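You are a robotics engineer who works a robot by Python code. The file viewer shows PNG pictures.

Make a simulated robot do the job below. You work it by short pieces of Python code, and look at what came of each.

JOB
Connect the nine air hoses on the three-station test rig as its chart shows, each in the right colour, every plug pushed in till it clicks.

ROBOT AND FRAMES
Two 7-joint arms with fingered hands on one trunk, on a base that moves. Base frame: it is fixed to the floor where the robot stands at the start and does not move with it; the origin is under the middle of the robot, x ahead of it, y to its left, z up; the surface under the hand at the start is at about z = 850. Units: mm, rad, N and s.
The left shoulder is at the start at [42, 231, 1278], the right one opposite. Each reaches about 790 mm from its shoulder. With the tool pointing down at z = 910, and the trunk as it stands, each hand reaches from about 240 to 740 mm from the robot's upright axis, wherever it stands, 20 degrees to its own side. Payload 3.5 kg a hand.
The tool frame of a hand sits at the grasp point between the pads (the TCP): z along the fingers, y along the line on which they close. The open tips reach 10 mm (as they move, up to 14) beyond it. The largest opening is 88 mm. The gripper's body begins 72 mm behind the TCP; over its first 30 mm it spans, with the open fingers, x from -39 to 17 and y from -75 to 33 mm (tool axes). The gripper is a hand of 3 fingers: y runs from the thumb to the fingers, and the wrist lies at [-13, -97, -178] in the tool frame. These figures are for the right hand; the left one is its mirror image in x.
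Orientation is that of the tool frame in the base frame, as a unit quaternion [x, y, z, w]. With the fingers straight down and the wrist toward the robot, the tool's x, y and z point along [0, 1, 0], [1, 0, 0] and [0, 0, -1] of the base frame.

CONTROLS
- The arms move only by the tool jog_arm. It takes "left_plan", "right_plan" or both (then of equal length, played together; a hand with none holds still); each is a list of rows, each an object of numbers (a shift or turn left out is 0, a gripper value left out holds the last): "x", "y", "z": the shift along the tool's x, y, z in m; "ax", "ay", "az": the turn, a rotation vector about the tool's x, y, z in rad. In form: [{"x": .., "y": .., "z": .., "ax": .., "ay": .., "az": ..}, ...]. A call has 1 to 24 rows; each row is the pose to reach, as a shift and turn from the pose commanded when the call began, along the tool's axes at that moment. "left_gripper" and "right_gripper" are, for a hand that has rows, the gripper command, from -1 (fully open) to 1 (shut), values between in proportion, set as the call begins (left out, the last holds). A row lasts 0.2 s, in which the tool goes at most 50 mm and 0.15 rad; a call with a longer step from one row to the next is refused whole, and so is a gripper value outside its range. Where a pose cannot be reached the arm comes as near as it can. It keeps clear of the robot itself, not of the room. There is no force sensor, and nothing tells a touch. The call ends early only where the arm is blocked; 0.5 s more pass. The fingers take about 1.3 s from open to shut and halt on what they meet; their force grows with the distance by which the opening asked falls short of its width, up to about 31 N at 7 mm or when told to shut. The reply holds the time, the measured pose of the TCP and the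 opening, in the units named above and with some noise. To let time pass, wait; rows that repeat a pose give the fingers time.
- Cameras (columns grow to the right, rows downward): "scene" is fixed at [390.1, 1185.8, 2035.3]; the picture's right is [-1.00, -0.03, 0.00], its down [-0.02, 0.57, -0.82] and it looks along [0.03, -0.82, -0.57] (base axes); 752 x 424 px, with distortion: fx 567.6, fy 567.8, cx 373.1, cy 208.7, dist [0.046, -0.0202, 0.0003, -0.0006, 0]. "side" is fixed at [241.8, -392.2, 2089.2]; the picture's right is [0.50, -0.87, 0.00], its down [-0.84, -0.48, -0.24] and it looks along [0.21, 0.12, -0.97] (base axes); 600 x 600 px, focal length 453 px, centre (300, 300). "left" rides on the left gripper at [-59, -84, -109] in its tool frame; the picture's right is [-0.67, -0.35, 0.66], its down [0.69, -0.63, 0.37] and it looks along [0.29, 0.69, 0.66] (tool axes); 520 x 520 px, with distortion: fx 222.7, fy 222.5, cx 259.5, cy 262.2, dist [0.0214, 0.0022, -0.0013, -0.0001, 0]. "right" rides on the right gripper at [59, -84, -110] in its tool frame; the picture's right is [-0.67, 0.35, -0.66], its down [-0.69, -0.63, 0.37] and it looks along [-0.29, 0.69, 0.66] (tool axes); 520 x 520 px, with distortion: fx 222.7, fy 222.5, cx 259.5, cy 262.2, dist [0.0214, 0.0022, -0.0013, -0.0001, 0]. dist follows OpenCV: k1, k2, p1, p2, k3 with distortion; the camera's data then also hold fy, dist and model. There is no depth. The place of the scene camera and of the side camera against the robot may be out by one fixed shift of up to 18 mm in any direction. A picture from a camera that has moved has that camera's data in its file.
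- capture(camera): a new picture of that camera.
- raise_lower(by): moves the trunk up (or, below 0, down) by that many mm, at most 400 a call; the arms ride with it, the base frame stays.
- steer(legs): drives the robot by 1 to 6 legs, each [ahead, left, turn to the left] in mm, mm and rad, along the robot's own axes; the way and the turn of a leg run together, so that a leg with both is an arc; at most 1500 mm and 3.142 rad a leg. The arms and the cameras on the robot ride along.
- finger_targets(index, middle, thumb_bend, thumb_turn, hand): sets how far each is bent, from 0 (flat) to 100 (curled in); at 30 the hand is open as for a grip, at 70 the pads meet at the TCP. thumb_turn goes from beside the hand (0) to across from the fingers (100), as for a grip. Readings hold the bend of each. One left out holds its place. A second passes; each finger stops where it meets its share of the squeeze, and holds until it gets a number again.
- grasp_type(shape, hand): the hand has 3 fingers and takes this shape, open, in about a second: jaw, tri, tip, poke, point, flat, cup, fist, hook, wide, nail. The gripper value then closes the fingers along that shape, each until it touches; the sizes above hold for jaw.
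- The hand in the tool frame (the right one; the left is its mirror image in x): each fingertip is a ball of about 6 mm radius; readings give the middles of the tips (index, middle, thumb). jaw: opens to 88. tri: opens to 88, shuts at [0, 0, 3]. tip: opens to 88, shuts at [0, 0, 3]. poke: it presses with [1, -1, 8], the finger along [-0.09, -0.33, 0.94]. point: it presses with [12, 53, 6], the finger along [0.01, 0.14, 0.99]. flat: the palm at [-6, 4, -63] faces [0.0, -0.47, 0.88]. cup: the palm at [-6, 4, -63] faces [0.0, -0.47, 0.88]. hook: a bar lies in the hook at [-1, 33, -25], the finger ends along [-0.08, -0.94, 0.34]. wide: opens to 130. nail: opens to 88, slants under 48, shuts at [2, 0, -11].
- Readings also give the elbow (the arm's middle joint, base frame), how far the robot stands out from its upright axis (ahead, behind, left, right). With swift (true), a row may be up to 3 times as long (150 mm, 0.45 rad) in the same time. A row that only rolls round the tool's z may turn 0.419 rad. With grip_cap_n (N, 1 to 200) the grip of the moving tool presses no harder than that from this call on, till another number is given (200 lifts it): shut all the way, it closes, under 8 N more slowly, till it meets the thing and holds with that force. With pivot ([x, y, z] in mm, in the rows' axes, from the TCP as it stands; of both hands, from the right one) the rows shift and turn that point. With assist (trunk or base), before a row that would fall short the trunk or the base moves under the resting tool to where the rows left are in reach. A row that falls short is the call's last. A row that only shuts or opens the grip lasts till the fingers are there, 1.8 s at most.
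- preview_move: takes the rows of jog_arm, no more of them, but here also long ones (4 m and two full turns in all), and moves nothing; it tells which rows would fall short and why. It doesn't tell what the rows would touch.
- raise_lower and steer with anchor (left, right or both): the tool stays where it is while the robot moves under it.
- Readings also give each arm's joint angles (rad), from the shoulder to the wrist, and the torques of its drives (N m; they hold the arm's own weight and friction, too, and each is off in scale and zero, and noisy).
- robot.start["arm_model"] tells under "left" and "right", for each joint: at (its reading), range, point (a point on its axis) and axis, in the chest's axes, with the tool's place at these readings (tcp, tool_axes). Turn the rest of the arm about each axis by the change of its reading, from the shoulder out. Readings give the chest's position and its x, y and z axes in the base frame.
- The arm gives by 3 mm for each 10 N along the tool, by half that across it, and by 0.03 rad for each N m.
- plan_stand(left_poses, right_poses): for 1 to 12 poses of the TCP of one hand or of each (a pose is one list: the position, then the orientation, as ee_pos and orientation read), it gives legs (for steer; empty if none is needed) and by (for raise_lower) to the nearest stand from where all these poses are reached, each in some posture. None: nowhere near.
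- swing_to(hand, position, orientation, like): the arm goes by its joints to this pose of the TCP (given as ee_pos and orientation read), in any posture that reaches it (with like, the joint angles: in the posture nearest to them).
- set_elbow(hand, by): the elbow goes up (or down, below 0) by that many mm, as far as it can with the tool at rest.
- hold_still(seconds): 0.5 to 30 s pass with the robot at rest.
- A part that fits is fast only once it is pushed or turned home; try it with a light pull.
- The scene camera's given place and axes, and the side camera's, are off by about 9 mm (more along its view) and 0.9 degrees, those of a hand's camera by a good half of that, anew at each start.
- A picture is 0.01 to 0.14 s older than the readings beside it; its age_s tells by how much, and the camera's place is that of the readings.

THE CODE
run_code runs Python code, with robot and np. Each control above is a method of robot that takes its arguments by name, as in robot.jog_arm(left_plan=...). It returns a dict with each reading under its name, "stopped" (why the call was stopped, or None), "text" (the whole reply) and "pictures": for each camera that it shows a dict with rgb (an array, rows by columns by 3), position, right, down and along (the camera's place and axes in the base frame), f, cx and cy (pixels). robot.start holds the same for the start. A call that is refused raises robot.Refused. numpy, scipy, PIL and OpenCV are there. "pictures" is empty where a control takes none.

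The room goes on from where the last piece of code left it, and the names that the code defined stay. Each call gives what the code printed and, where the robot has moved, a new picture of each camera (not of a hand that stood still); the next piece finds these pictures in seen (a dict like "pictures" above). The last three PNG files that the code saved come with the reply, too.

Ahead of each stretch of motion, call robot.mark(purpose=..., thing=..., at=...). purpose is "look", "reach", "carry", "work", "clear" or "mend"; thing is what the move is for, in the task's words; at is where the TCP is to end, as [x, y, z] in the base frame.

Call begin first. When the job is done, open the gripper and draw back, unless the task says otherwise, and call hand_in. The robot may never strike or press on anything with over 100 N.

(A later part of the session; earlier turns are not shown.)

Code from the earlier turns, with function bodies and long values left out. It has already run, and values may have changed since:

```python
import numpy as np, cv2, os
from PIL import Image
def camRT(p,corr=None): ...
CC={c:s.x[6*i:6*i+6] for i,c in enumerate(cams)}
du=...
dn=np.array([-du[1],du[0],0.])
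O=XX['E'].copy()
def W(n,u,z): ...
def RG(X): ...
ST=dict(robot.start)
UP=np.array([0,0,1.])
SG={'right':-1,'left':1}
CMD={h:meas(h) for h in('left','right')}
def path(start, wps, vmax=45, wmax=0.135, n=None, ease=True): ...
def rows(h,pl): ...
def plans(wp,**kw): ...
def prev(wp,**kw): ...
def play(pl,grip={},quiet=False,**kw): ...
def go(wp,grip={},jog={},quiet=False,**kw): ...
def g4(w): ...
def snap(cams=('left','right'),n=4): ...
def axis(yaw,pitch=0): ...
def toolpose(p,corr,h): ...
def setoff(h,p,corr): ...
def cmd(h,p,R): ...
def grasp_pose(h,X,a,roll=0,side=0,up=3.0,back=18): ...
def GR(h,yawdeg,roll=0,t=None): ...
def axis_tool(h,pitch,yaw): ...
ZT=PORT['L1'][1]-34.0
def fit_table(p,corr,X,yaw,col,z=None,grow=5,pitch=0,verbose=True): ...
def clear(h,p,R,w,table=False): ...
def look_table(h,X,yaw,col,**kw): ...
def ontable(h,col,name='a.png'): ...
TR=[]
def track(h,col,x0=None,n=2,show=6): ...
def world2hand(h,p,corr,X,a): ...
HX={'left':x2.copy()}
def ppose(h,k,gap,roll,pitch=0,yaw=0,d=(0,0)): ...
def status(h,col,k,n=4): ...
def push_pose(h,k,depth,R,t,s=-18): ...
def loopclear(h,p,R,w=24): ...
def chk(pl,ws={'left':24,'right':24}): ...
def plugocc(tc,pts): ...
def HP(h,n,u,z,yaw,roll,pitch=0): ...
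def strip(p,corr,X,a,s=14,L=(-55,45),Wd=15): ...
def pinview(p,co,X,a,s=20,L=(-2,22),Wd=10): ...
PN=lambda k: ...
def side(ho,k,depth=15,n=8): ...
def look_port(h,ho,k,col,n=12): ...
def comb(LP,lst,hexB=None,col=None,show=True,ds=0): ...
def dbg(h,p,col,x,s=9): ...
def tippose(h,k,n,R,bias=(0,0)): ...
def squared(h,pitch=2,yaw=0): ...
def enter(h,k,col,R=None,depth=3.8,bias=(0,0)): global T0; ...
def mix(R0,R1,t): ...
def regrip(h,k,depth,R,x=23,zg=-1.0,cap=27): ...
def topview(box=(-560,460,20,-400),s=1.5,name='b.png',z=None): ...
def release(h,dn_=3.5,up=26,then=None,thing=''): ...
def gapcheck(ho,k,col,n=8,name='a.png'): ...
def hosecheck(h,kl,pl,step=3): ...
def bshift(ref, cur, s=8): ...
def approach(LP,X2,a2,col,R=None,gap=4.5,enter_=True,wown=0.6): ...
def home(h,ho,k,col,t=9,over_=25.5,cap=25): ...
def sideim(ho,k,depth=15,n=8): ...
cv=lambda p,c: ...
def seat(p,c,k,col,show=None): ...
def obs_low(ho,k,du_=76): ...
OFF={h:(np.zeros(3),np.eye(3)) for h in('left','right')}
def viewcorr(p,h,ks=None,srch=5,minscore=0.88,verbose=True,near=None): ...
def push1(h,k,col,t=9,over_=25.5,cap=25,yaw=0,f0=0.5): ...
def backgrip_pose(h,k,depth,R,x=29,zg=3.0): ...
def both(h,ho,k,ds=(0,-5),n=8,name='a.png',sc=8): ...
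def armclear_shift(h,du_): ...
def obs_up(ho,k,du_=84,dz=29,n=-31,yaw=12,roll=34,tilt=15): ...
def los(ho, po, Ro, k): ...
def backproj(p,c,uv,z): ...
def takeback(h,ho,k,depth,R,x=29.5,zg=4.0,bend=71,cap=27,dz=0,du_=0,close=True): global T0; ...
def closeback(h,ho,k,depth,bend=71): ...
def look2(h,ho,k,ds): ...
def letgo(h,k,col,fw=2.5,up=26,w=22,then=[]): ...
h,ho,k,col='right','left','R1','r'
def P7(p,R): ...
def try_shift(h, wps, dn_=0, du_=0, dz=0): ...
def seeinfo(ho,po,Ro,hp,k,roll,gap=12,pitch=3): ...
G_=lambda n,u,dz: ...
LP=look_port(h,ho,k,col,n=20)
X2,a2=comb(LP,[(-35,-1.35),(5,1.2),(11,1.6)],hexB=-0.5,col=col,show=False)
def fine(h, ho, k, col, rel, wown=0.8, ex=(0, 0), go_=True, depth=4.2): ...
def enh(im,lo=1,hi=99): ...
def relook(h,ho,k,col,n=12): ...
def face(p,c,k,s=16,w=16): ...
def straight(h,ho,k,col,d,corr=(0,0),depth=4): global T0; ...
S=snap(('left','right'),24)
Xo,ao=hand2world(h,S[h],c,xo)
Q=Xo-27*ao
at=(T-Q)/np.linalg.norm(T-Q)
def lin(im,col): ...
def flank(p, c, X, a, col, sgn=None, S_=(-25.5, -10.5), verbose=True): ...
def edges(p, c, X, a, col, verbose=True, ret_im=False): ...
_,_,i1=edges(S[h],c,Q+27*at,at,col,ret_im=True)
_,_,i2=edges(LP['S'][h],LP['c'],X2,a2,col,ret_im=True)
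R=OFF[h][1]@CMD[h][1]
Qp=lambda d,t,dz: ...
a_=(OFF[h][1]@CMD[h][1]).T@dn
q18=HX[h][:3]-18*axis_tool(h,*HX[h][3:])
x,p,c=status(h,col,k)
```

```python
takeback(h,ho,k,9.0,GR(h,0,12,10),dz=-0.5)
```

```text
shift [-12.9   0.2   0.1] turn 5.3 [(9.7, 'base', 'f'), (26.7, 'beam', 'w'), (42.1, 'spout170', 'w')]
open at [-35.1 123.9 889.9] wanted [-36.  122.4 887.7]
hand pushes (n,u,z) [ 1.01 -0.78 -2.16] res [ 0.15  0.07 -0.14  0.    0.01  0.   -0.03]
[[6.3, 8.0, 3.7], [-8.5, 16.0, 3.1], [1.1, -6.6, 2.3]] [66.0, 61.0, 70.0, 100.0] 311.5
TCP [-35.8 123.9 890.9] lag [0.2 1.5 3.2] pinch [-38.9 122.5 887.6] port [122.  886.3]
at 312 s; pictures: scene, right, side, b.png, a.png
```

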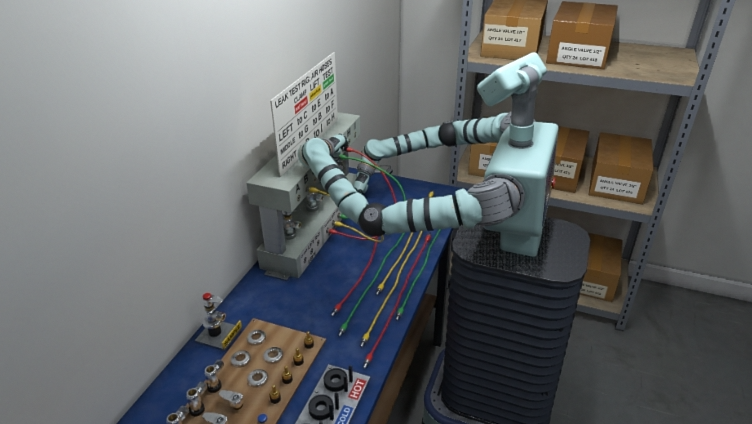

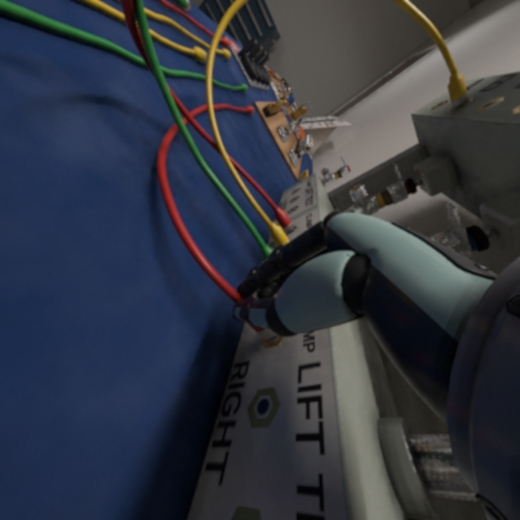

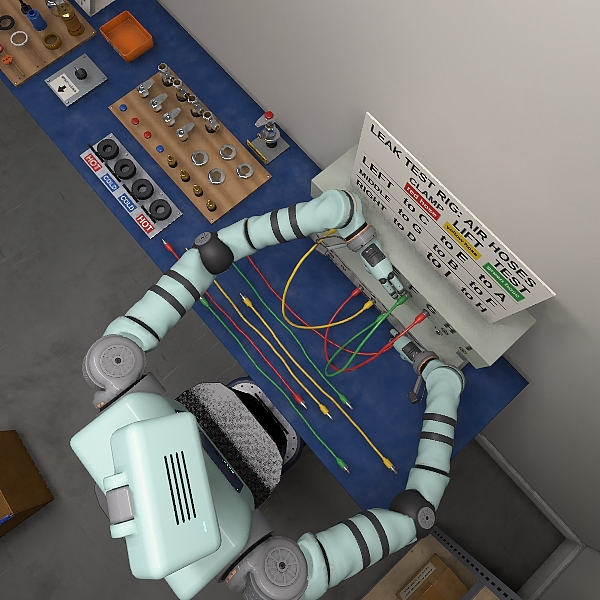

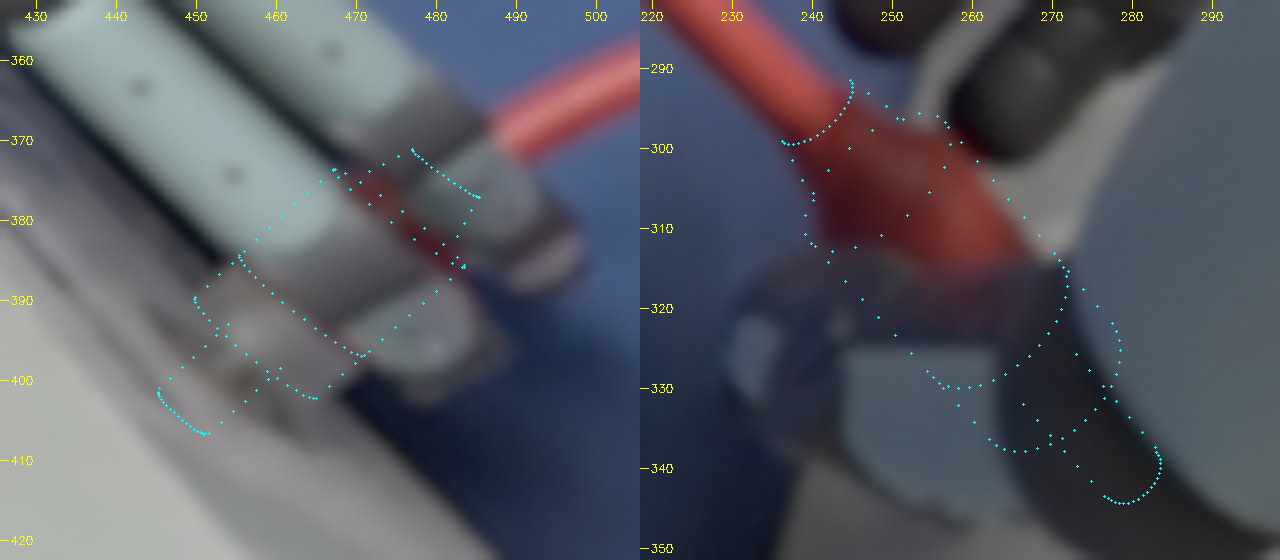

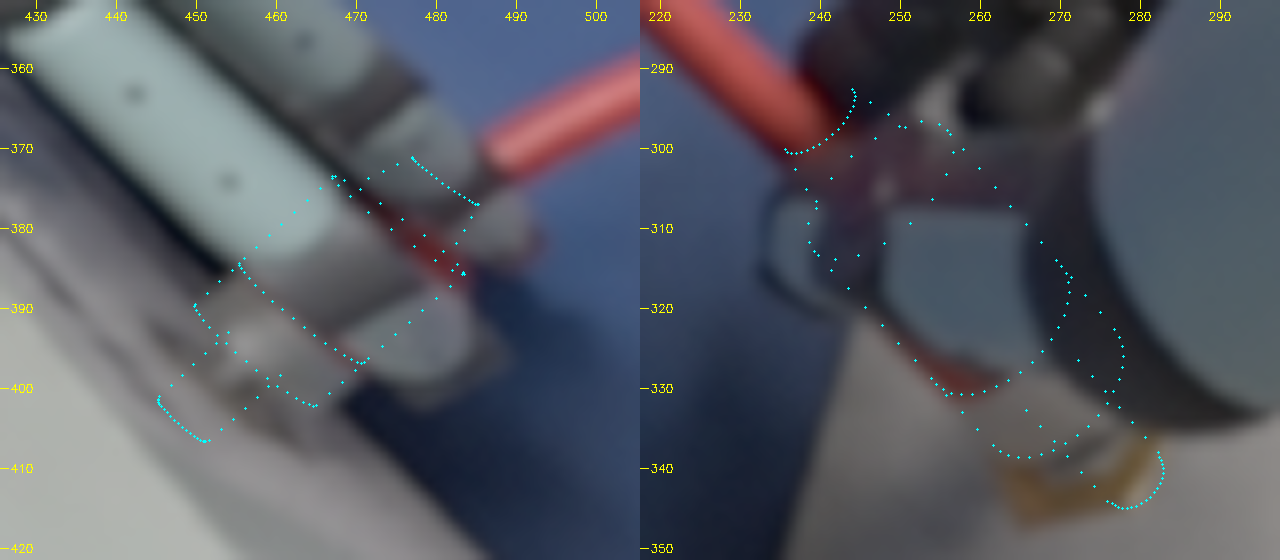

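```python
def press(h,ho,k,d=20,dz=1.0,du_=0):
    cp,cR=CMD[h]
    go({h:[(cp+5*dn+0.8*dz*UP+du_*du,cR),(cp+d*dn+dz*UP+du_*du,cR)]},vmax=4.5,quiet=True)
    return look2(h,ho,k,(0,-5))
S,C=press(h,ho,k,19.5,0.8)
```

```text
hand pushes (n,u,z) [27.83 -3.62 -7.51] res [ 1.26 -0.17 -0.37  0.54 -0.18 -0.07 -0.05]
[[6.6, 7.0, 4.2], [-8.5, 16.0, 3.1], [4.2, -7.7, 2.3]] [66.0, 61.0, 69.0, 100.0] 313.1
TCP [-24.7 123.2 892.1] lag [-8.2  0.8  3.6] pinch [-29.5 122.7 888. ] port [122.  886.3]
at 313 s; pictures: scene, right, left, side, a.png
```

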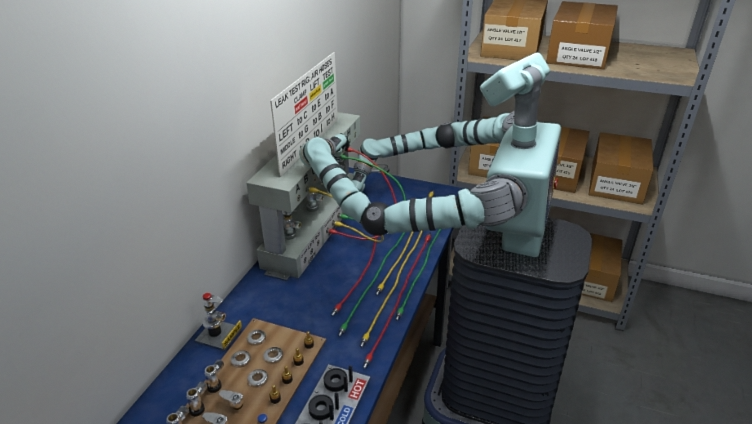

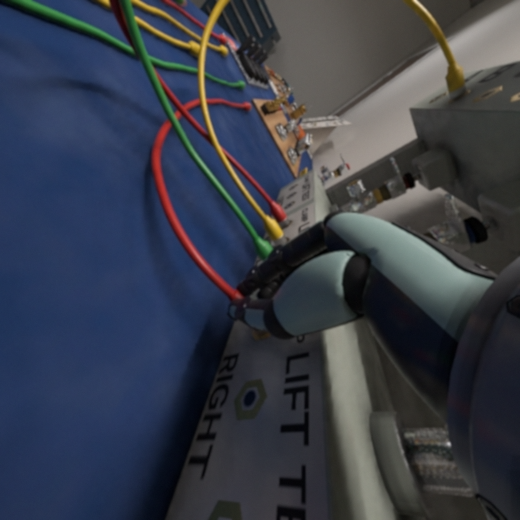

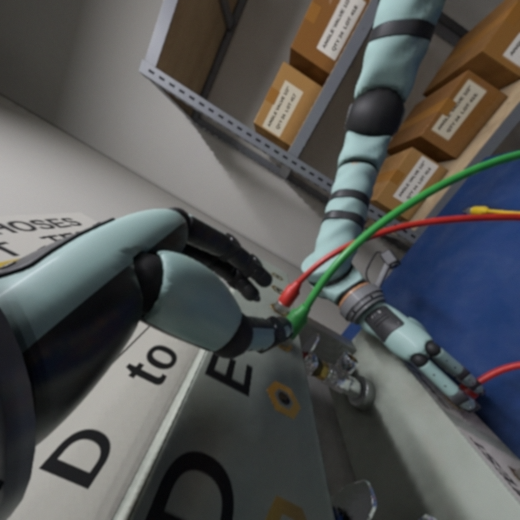

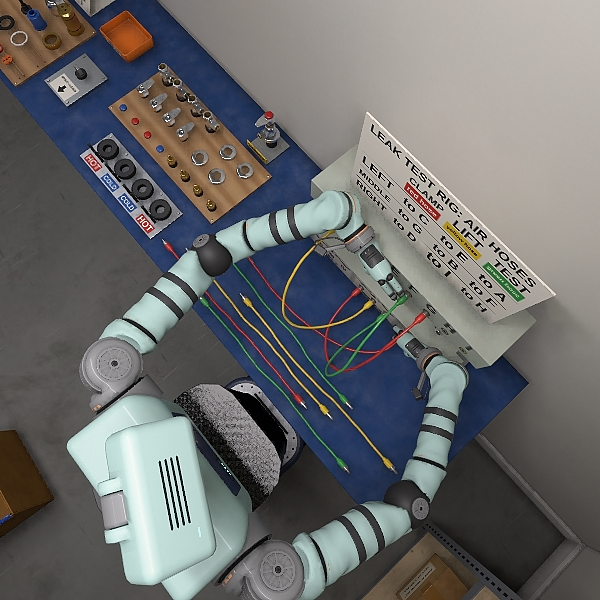

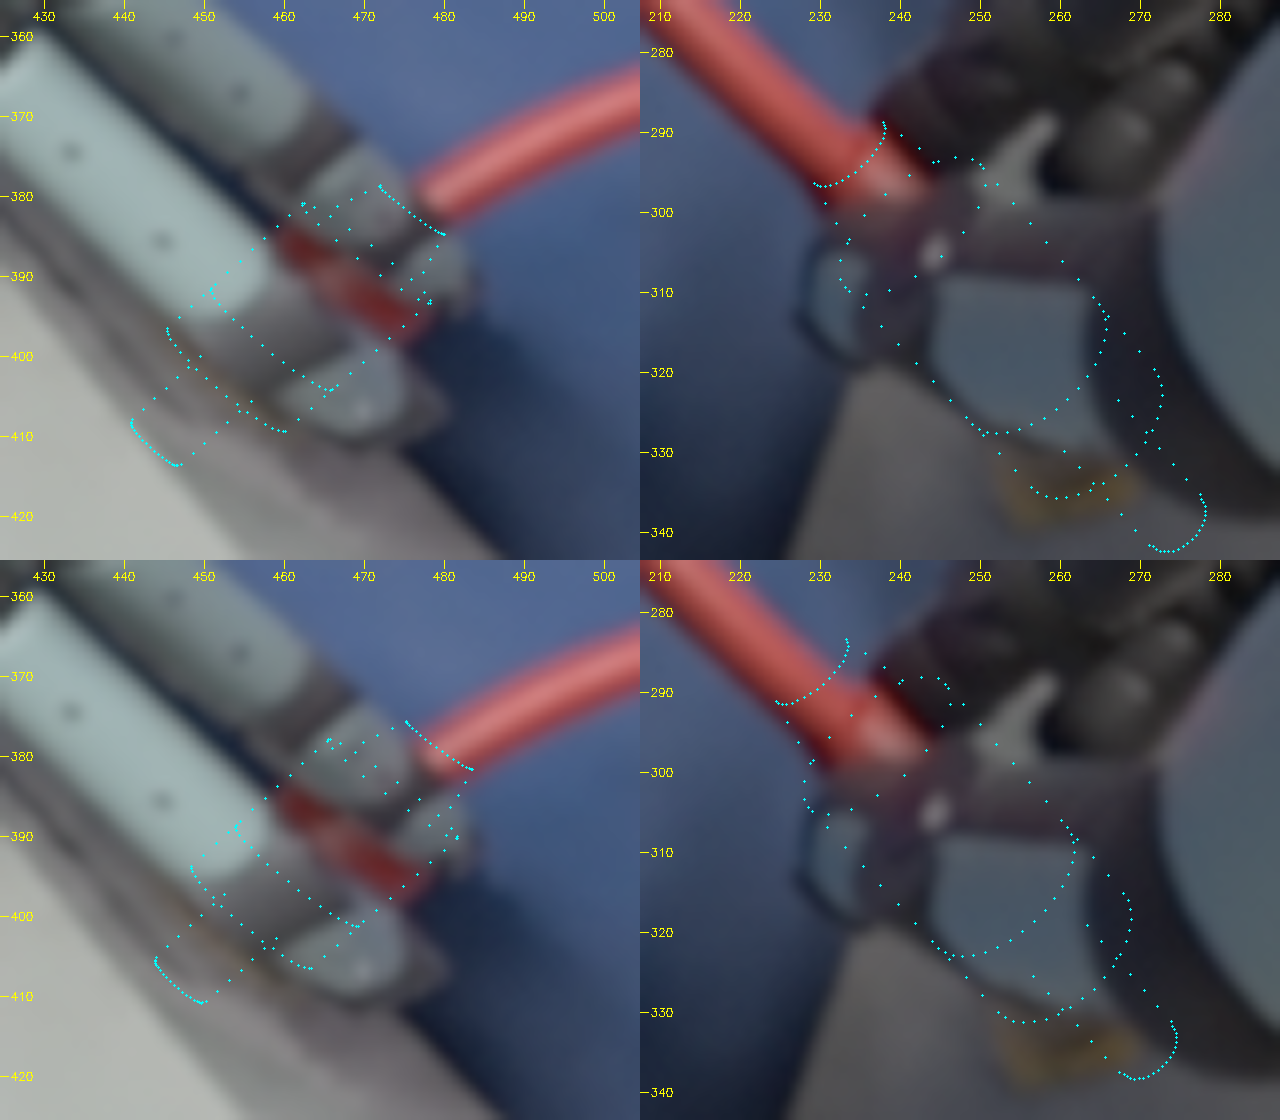

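```python
def tug(h,ho,k,d=18,dz=-1.5):
    cp,cR=CMD[h]
    play({h:[(cp-t*d*dn+min(1,2*t)*dz*UP,cR) for t in(0.25,0.55,0.8,1.0)]},{h:g4(3)},quiet=True,grip_cap_n=20)
    return look2(h,ho,k,(0,))
S,C=tug(h,ho,k,18)
```

```text
hand pushes (n,u,z) [-2.97  0.07 -7.38] res [ 0.11  0.26 -0.21  0.19 -0.01  0.04  0.04]
[[4.1, 6.8, 3.9], [-9.4, 10.7, 3.1], [1.2, -7.6, 2.2]] [67.0, 66.0, 68.0, 100.0] 314.3
TCP [-31.1 122.9 890.4] lag [3.4 0.5 3.4] pinch [-33.2 122.5 886.9] port [122.  886.3]
at 314 s; pictures: scene, right, left, side, a.png
```

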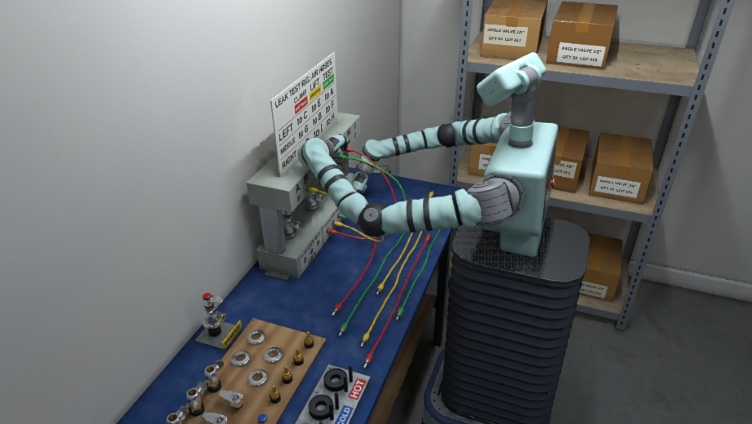

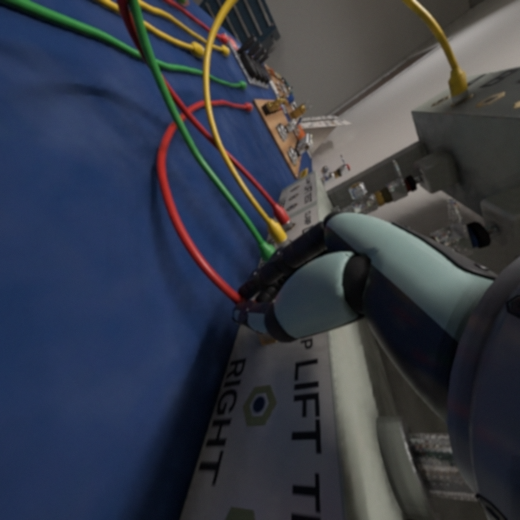

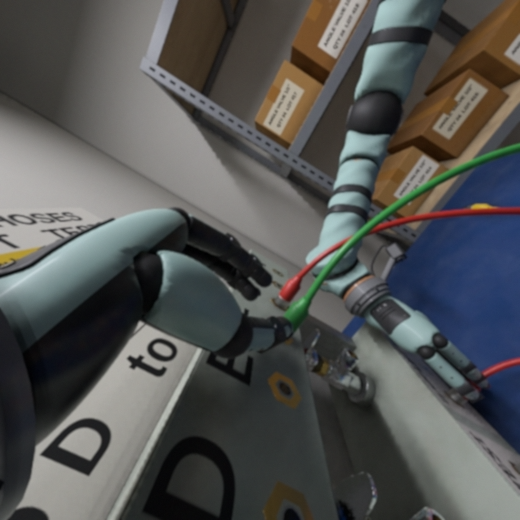

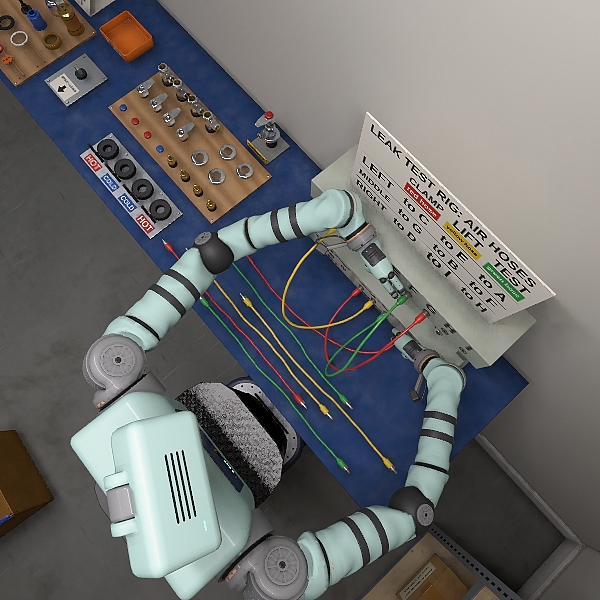

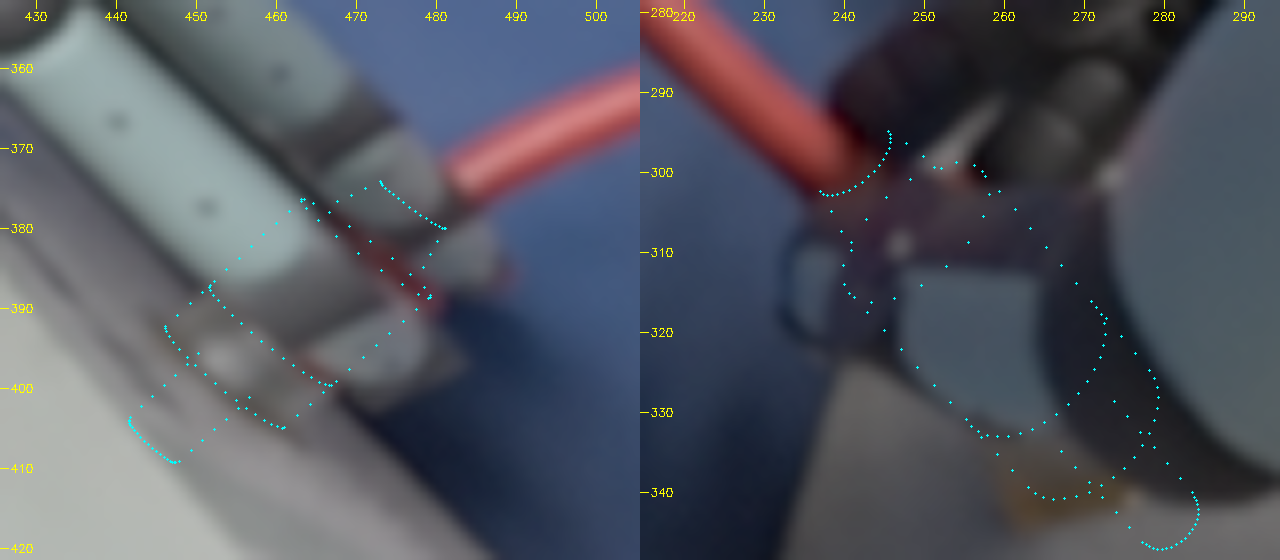

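```python
letgo(h,k,col,w=24)
q,co=gapcheck(ho,k,col); seat(q,co,k,col)
P=topview((-560,400,20,-400),1.6)
```

```text
R1 left shoulder n -0.77 lat [-0.5 -0.2] [-0.5 -0.6] dist 382.0 behind 13.0 rms 1.04
at 316 s; pictures: scene, right, side, a.png, b.png
```

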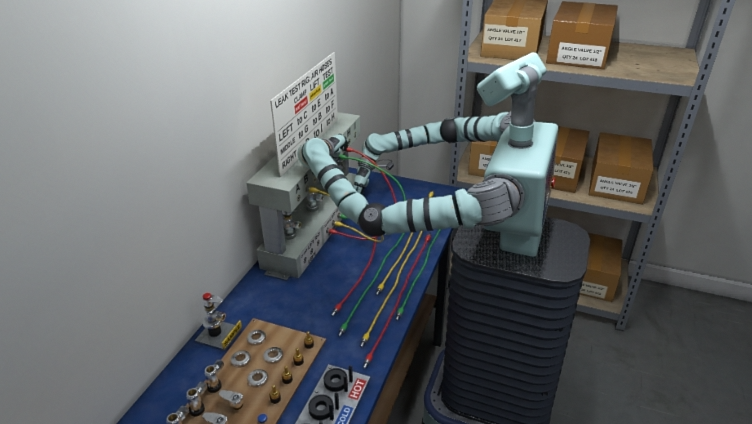

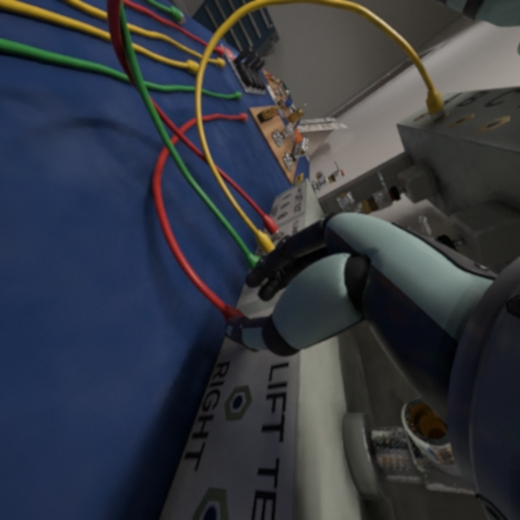

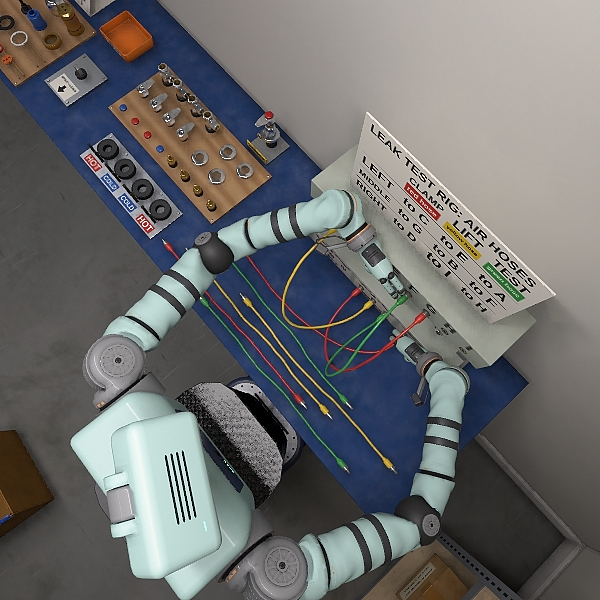

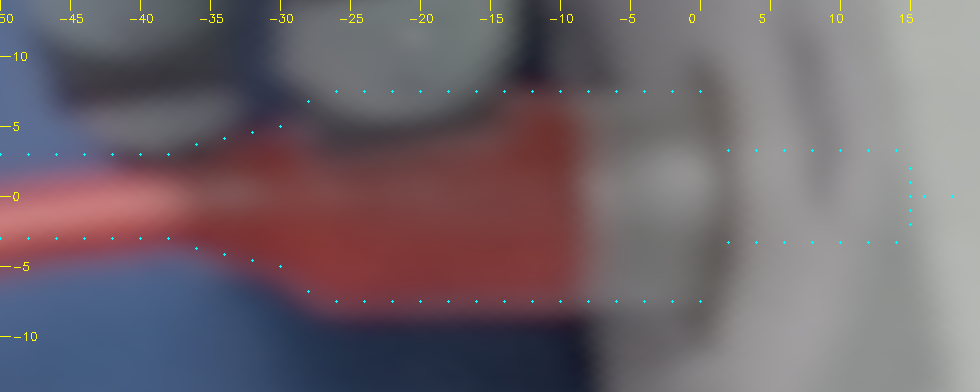

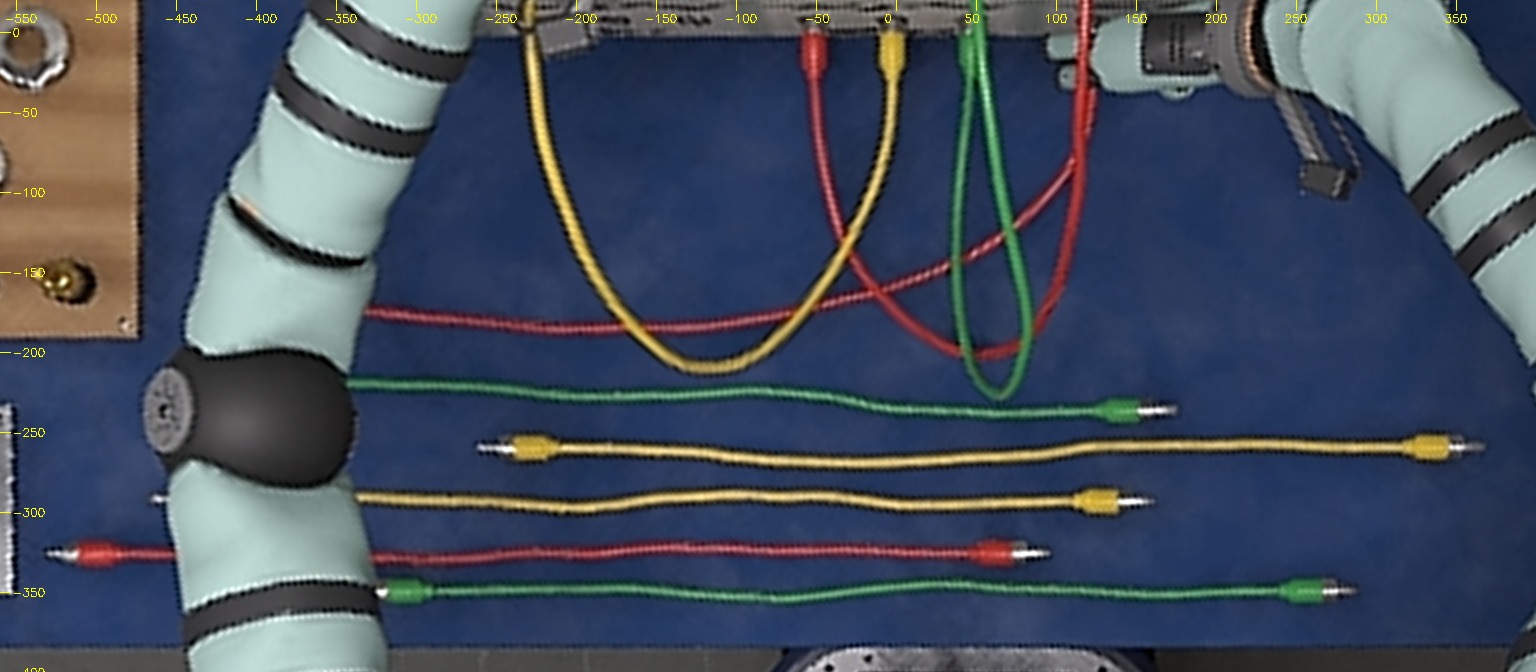

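```python
h,ho,k,col='left','right','D','r'
Psc=snap(('scene',),10)['scene']
f=fit_table(Psc,CC['scene'],W(-172,-378,ZT+7),np.radians(87),'r'); Image.fromarray(f[2]).save('a.png'); Xf,af=f[0],f[1]
HX[h]=np.array([19.6,-2.5,0.8,0,-0.03])
gp,gR=grasp_pose(h,Xf,af,roll=2,side=0,up=-0.8,back=18.5)
def carry_test(h,kl,pts,end,start,vmax=24,wmax=0.08,step=2):
    W_=[HP(h,*p_) for p_ in pts]+[end]; pl={h:path(start,W_,vmax=vmax,wmax=wmax)}
    print(len(pl[h]),'clear',min((clear(h,p,R,9)[0],i) for i,(p,R) in enumerate(pl[h])),'loops',min((loopclear(h,p,R,9)[0],i) for i,(p,R) in enumerate(pl[h]))); hosecheck(h,kl,pl,step); return W_
pts=[(-185,-362,885,85,2,3),(-215,-300,990,78,2,18),(-215,-215,1105,60,-2,30),(-175,-125,1170,35,-5,30),(-100,-70,1155,12,-6,16),(-50,-57,1126,3,-6,6)]
W_=carry_test(h,'R1',pts,ppose(h,k,12,-6,4),(gp,gR))
```

```text
plug [-169.36 -370.57] yaw deg 79.9 rms 3.41
30 clear ((29.0, 'beam', 'p'), 29) loops ((52, 'M2B', 'f'), 10)
[-177 -369  868] apex -202 Rend 459 M3F:16@0.2 M2B:39@0.3 M1G:34@0.3
[-194 -350  909] apex -218 Rend 255 M3F:20@0.2 M2B:48@0.3 M1G:41@0.3
[-207 -327  949] apex -235 Rend 218 M3F:26@0.2 M2B:55@0.3 M1G:47@0.3
[-215 -301  988] apex -248 Rend 196 M3F:30@0.3 M2B:54@0.4 M1G:51@0.3
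[-220 -275 1028] apex -257 Rend 182 M3F:32@0.3 M2B:45@0.5 M1G:51@0.3
[-221 -247 1067] apex -267 Rend 187 M3F:28@0.3 M2B:43@0.5 M1G:45@0.3
[-216 -216 1104] apex -273 Rend 182 M3F:24@0.3 M2B:55@0.6 M1G:39@0.4
[-202 -184 1136] apex -275 Rend 173 M3F:18@0.3 M2B:75@0.7 M1G:33@0.4
[-187 -150 1161] apex -275 Rend 164 M3F:13@0.3 M2B:93@0.7 M1G:29@0.4
[-172 -120 1170] apex -276 Rend 159 M3F:15@0.4 M2B:106@0.8 M1G:30@0.4
[-151  -98 1167] apex -274 Rend 154 M3F:17@0.4 M2B:110@0.8 M1G:32@0.4
[-126  -83 1162] apex -268 Rend 146 M3F:15@0.4 M2B:111@0.8 M1G:29@0.4
[ -99  -69 1155] apex -260 Rend 140 M3F:11@0.4 M2B:111@0.3 M1G:25@0.4
[ -70  -61 1136] apex -252 Rend 136 M3F:10@0.4 M2B:103@0.3 M1G:22@0.4
[ -35  -55 1123] apex -237 Rend 135 M3F:4@0.3 M2B:90@0.3 M1G:13@0.4
[ -27  -55 1121] apex -233 Rend 136 M3F:2@0.3 M2B:87@0.3 M1G:10@0.4
at 316 s; pictures: a.png
```

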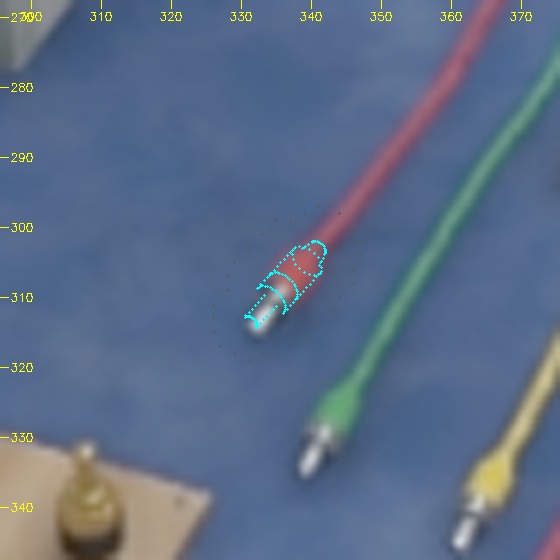

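```python
Xf=W(-170,-373,ZT+7.5); af=axis(np.radians(83)); gp,gR=grasp_pose(h,Xf,af,roll=2,side=0,up=-0.8,back=18.5)
reachL=[(W(-62,-60,1200),GR(h,0,28,12)),(W(-100,-250,1170),GR(h,28,16,6)),(W(-155,-340,1000),GR(h,68,6,2)),(gp+30*UP,gR)]
def prevseq(h,seq,N=24):
    pl=path(CMD[h],seq,vmax=30,wmax=0.1); idx=np.unique(np.linspace(0,len(pl)-1,min(len(pl),N)).round().astype(int))
    r=robot.preview_move(**{h+'_plan':rows(h,[pl[i] for i in idx])}); t=r['text'].split('\n')[0]; print(t[:260])
    import re; m=re.search(r'row (\d+)',t)
    if m and 'every' not in t: print('   at',RG(pl[idx[int(m.group(1))-1]][0]).round())
prevseq(h,reachL+[(gp,gR)]+W_)
pts2=[(-178,-360,885,80,2,3),(-190,-310,990,66,2,16),(-185,-235,1100,46,-2,24),(-160,-135,1165,26,-5,24),(-100,-70,1155,10,-6,14),(-50,-57,1126,3,-6,6)]
W2=carry_test(h,'R1',pts2,ppose(h,k,12,-6,4),(gp,gR)); prevseq(h,reachL+[(gp,gR)]+W2)
```

```text
left hand would fall short: row 16, 17, 18 (row 16: joint 4 at its end (1 is at the shoulder); short by 34.0 mm and 0.105 rad; another posture of the arm reaches the last pose; with assist the robot looks for a place from which the rows are in reach)
   at [-224. -248. 1033.]
26 clear ((29.0, 'beam', 'p'), 25) loops ((47, 'M2B', 'f'), 12)
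[-175 -369  868] apex -201 Rend 463 M3F:16@0.2 M2B:39@0.3 M1G:34@0.3
[-182 -348  911] apex -220 Rend 260 M3F:20@0.2 M2B:48@0.3 M1G:41@0.3
[-188 -327  955] apex -232 Rend 206 M3F:23@0.2 M2B:51@0.3 M1G:44@0.3
[-190 -305  998] apex -241 Rend 176 M3F:24@0.2 M2B:45@0.3 M1G:42@0.3
[-190 -281 1041] apex -251 Rend 164 M3F:18@0.3 M2B:35@0.4 M1G:34@0.3
[-188 -253 1080] apex -258 Rend 150 M3F:12@0.3 M2B:35@0.5 M1G:25@0.3
[-182 -219 1115] apex -263 Rend 136 M3F:6@0.3 M2B:52@0.5 M1G:20@0.4
[-174 -183 1145] apex -266 Rend 127 M3F:3@0.3 M2B:72@0.8 M1G:16@0.4
[-162 -140 1165] apex -269 Rend 125 M3F:3@0.3 M2B:90@0.8 M1G:18@0.4
[-139 -102 1163] apex -269 Rend 129 M3F:11@0.4 M2B:100@0.8 M1G:25@0.4
[-109  -76 1157] apex -262 Rend 130 M3F:10@0.4 M2B:110@0.8 M1G:24@0.4
[ -73  -61 1139] apex -252 Rend 132 M3F:9@0.4 M2B:104@0.3 M1G:22@0.4
[ -35  -55 1123] apex -237 Rend 135 M3F:4@0.3 M2B:90@0.3 M1G:13@0.4
[ -27  -55 1121] apex -233 Rend 136 M3F:2@0.3 M2B:87@0.3 M1G:10@0.4
every row is in reach
at 316 s; pictures: scene, side
```

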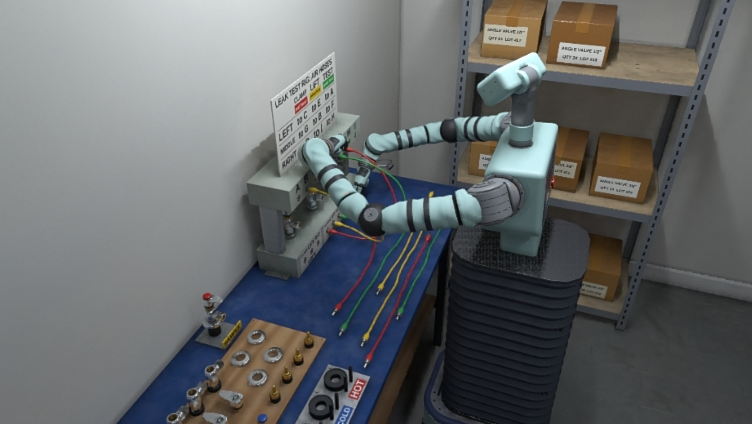

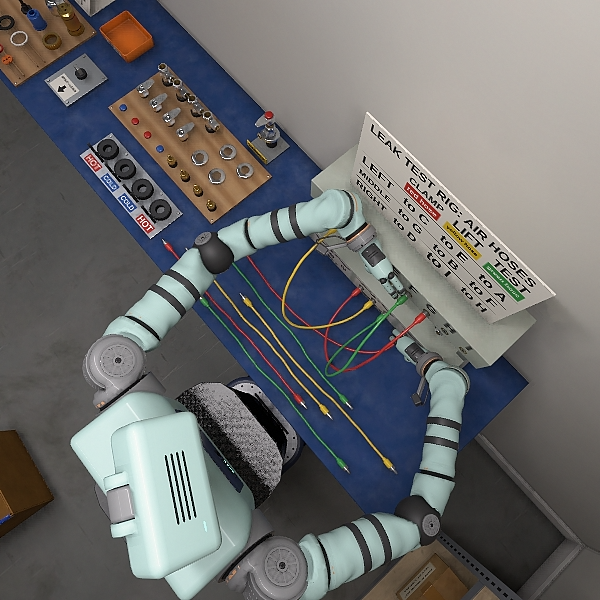

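```python
po,Ro=obs_up(ho,k,dz=33); print(seeinfo(ho,po,Ro,h,k,-6))
reachR=[(W(-55,180,960),GR(ho,0,14,12)),(W(-72,200,1120),GR(ho,4,22,14)),(W(-55,130,1195),GR(ho,9,30,15)),(W(-36,50,1172),Ro),(po,Ro)]
for g in OFF: OFF[g]=(np.zeros(3),np.eye(3))
wp={h:reachL,ho:reachR}; pl=plans(wp,vmax=42); chk(pl); r=prev(wp,vmax=42)
if 'every row' in r['text']:
    robot.mark(purpose='reach',thing='free plug of the red hose in RIGHT CLAMP',at=[float(v) for v in gp])
    play(pl,{h:g4(21.5)})
    f,p,c,im=look_table(h,Xf,np.radians(83),col); Image.fromarray(im).save('a.png')
```

```text
{'cam': array([ -87.,  164., 1186.]), 'd': 239, 'px': array([231., 294.]), 'occ': array([ 5.4,  9.6,  5.5,  1.4, -0.1, 10.7]), 'sin': 0.96, 'clr': (9.1, 'plugF', 't'), 'loop': (17, 'M3F', 't'), 'los': (24.7, 'F')}
left least clearance ((24.9, 'beam', 'f'), 0) of 17
right least clearance ((9.1, 'plugF', 't'), 16) of 17
hand gap 187.6
left loops ((48, 'M3F', 'f'), 0)
right loops ((17, 'M3F', 't'), 16)
17 every row is in reach
left fingertips at the last pose, as now bent (base frame): [[557.0, -52.0, 887.0], [563.0, -38.0, 888.0], [526.0, -32.0, 887.0]]
right fingertips at the last pose, as now bent (base frame): [[550.0, -431.0, 1163.0], [564.0, -435.0, 1167.0], [551.0, -463.0, 1144.0]]
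left nuz [-175.6 -357.   890.8] err [-3.4 -2.3  1.8] rot(mrad) [ 2. -0.  4.] w 23.0 q [0.284, 1.485, -0.637, 2.004, 0.986, -0.759, 1.005] elbow [-509. -508. 1177.]
right nuz [ -33.    28.4 1156.4] err [-2.  -0.6  1. ] rot(mrad) [-5.  1. -5.] w 24.4 q [1.288, 0.571, -0.625, 1.122, 2.482, -1.358, -0.84] elbow [-270.  343. 1162.]
clock 320.2 chest [-612.6   24.8 1212.7]
left sock {'L1': 0.97, 'L2': 0.97, 'L3': 0.97} shift [-0.46 -0.76 -0.13] [-0.53 -0.07  0.44] res 0.2
left actual [-173.67 -357.18  890.89] off [-1.44 -2.55  1.87] [ 3.66 -1.63  4.3 ]
plug [-170.96 -372.28] yaw deg 84.4 rms 1.35
at 320 s; pictures: scene, right, left, side, a.png
```

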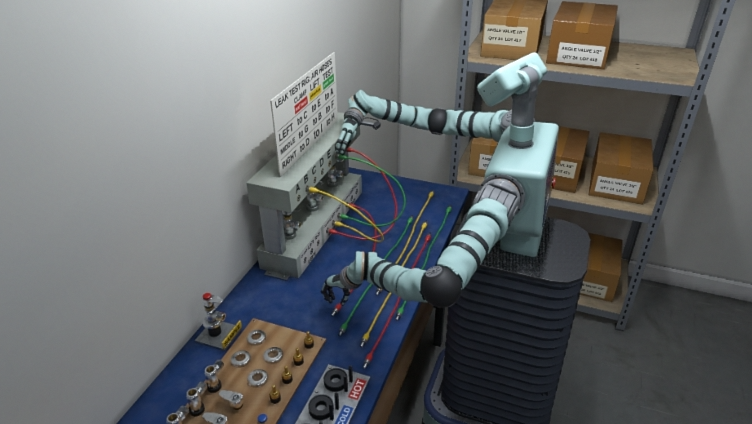

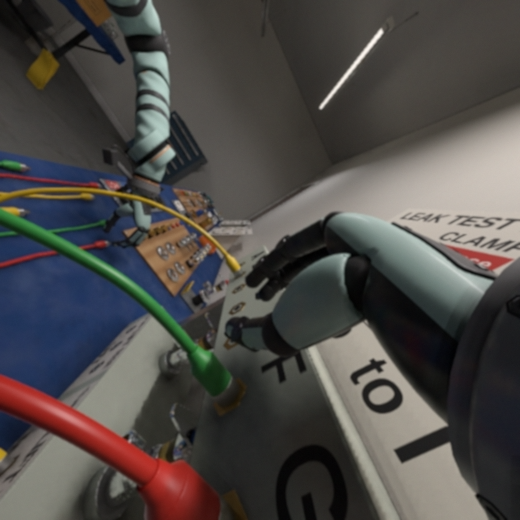

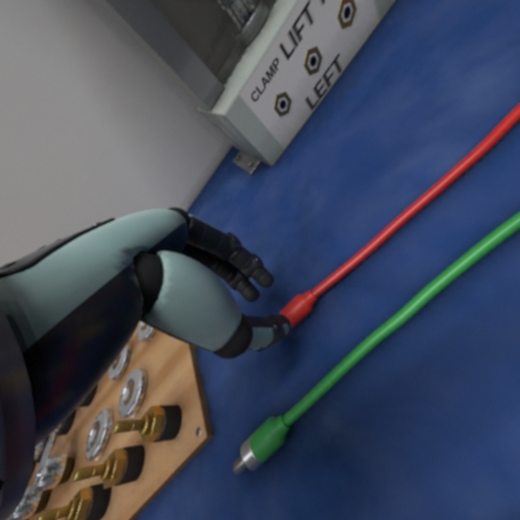

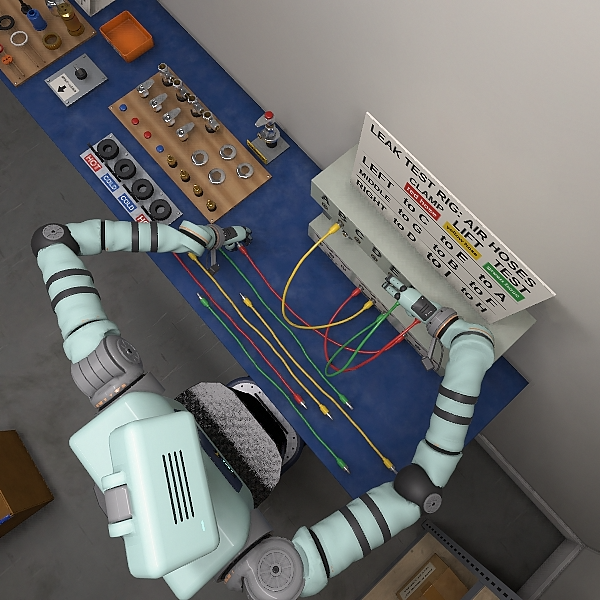

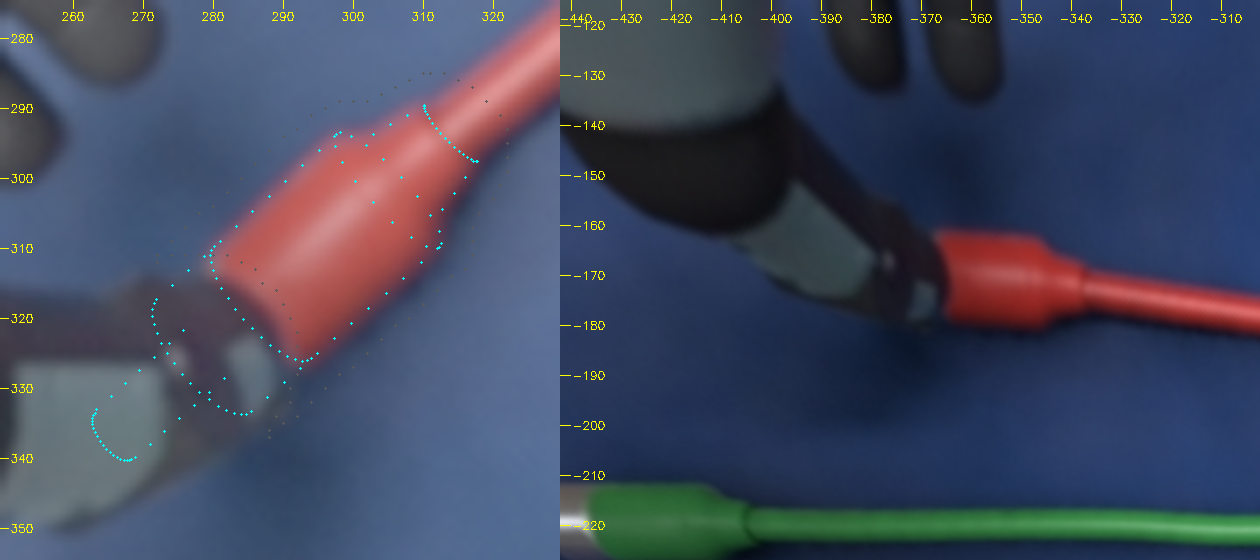

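```python
def pick(h,col,X,a,k,back=18.5,up=-1.0,side=0):
    gp,gR=grasp_pose(h,X,a,roll=2,side=side,up=up,back=back)
    go({h:[cmd(h,gp+12*UP,gR),cmd(h,gp,gR)]},vmax=12,wmax=0.06,quiet=True)
    x,p=ontable(h,col,'a.png'); print('tips',ST[h+'_fingertips'])
    if abs(x[1]-18*np.sin(x[4]))>4.2 or abs(abs(x[0])-back)>2.2: print('NOT CLOSED'); return None
    return pinch(h,col,x)
def pinch(h,col,x):
    TR.clear(); cp,cR=CMD[h]; play({h:[(cp,cR)]},{h:g4(4)},quiet=True,grip_cap_n=16)
    x,p=track(h,col,x,show=3); return x
x=pick(h,col,f[0],axis(np.radians(85.5)),k); print(x)
```

```text
left sock {'L1': 0.97, 'L2': 0.97} shift [ 0.07 -0.64  0.51] [-0.01 -0.86 -0.53] res 0.2
left actual [-173.22 -351.34  860.64] off [-2.28 -0.05  3.69] [-2.72 -5.27  4.79]
left shoulder [20.35  2.07  1.7 ] pitch,yaw [1.09 3.1 ] +- [1.24 0.98] at s=-18 [2.38 1.09 1.36] rms 0.66
tips [[-6.0, 17.3, 3.0], [10.0, 17.2, 2.9], [0.9, -16.9, 2.4]]
t 322.9 w 11.1 [[-5.0, 10.0, 3.0], [8.1, 9.9, 3.6], [0.0, -11.9, 1.8]]
left shoulder [21.56 -1.45  1.71] pitch,yaw [-0.84 -1.46] +- [0.63 0.59] at s=-18 [ 3.57 -0.99  1.97] rms 0.64
[21.56 -1.45  1.71 -0.01 -0.03]
at 323 s; pictures: scene, left, side, a.png, t.png
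```

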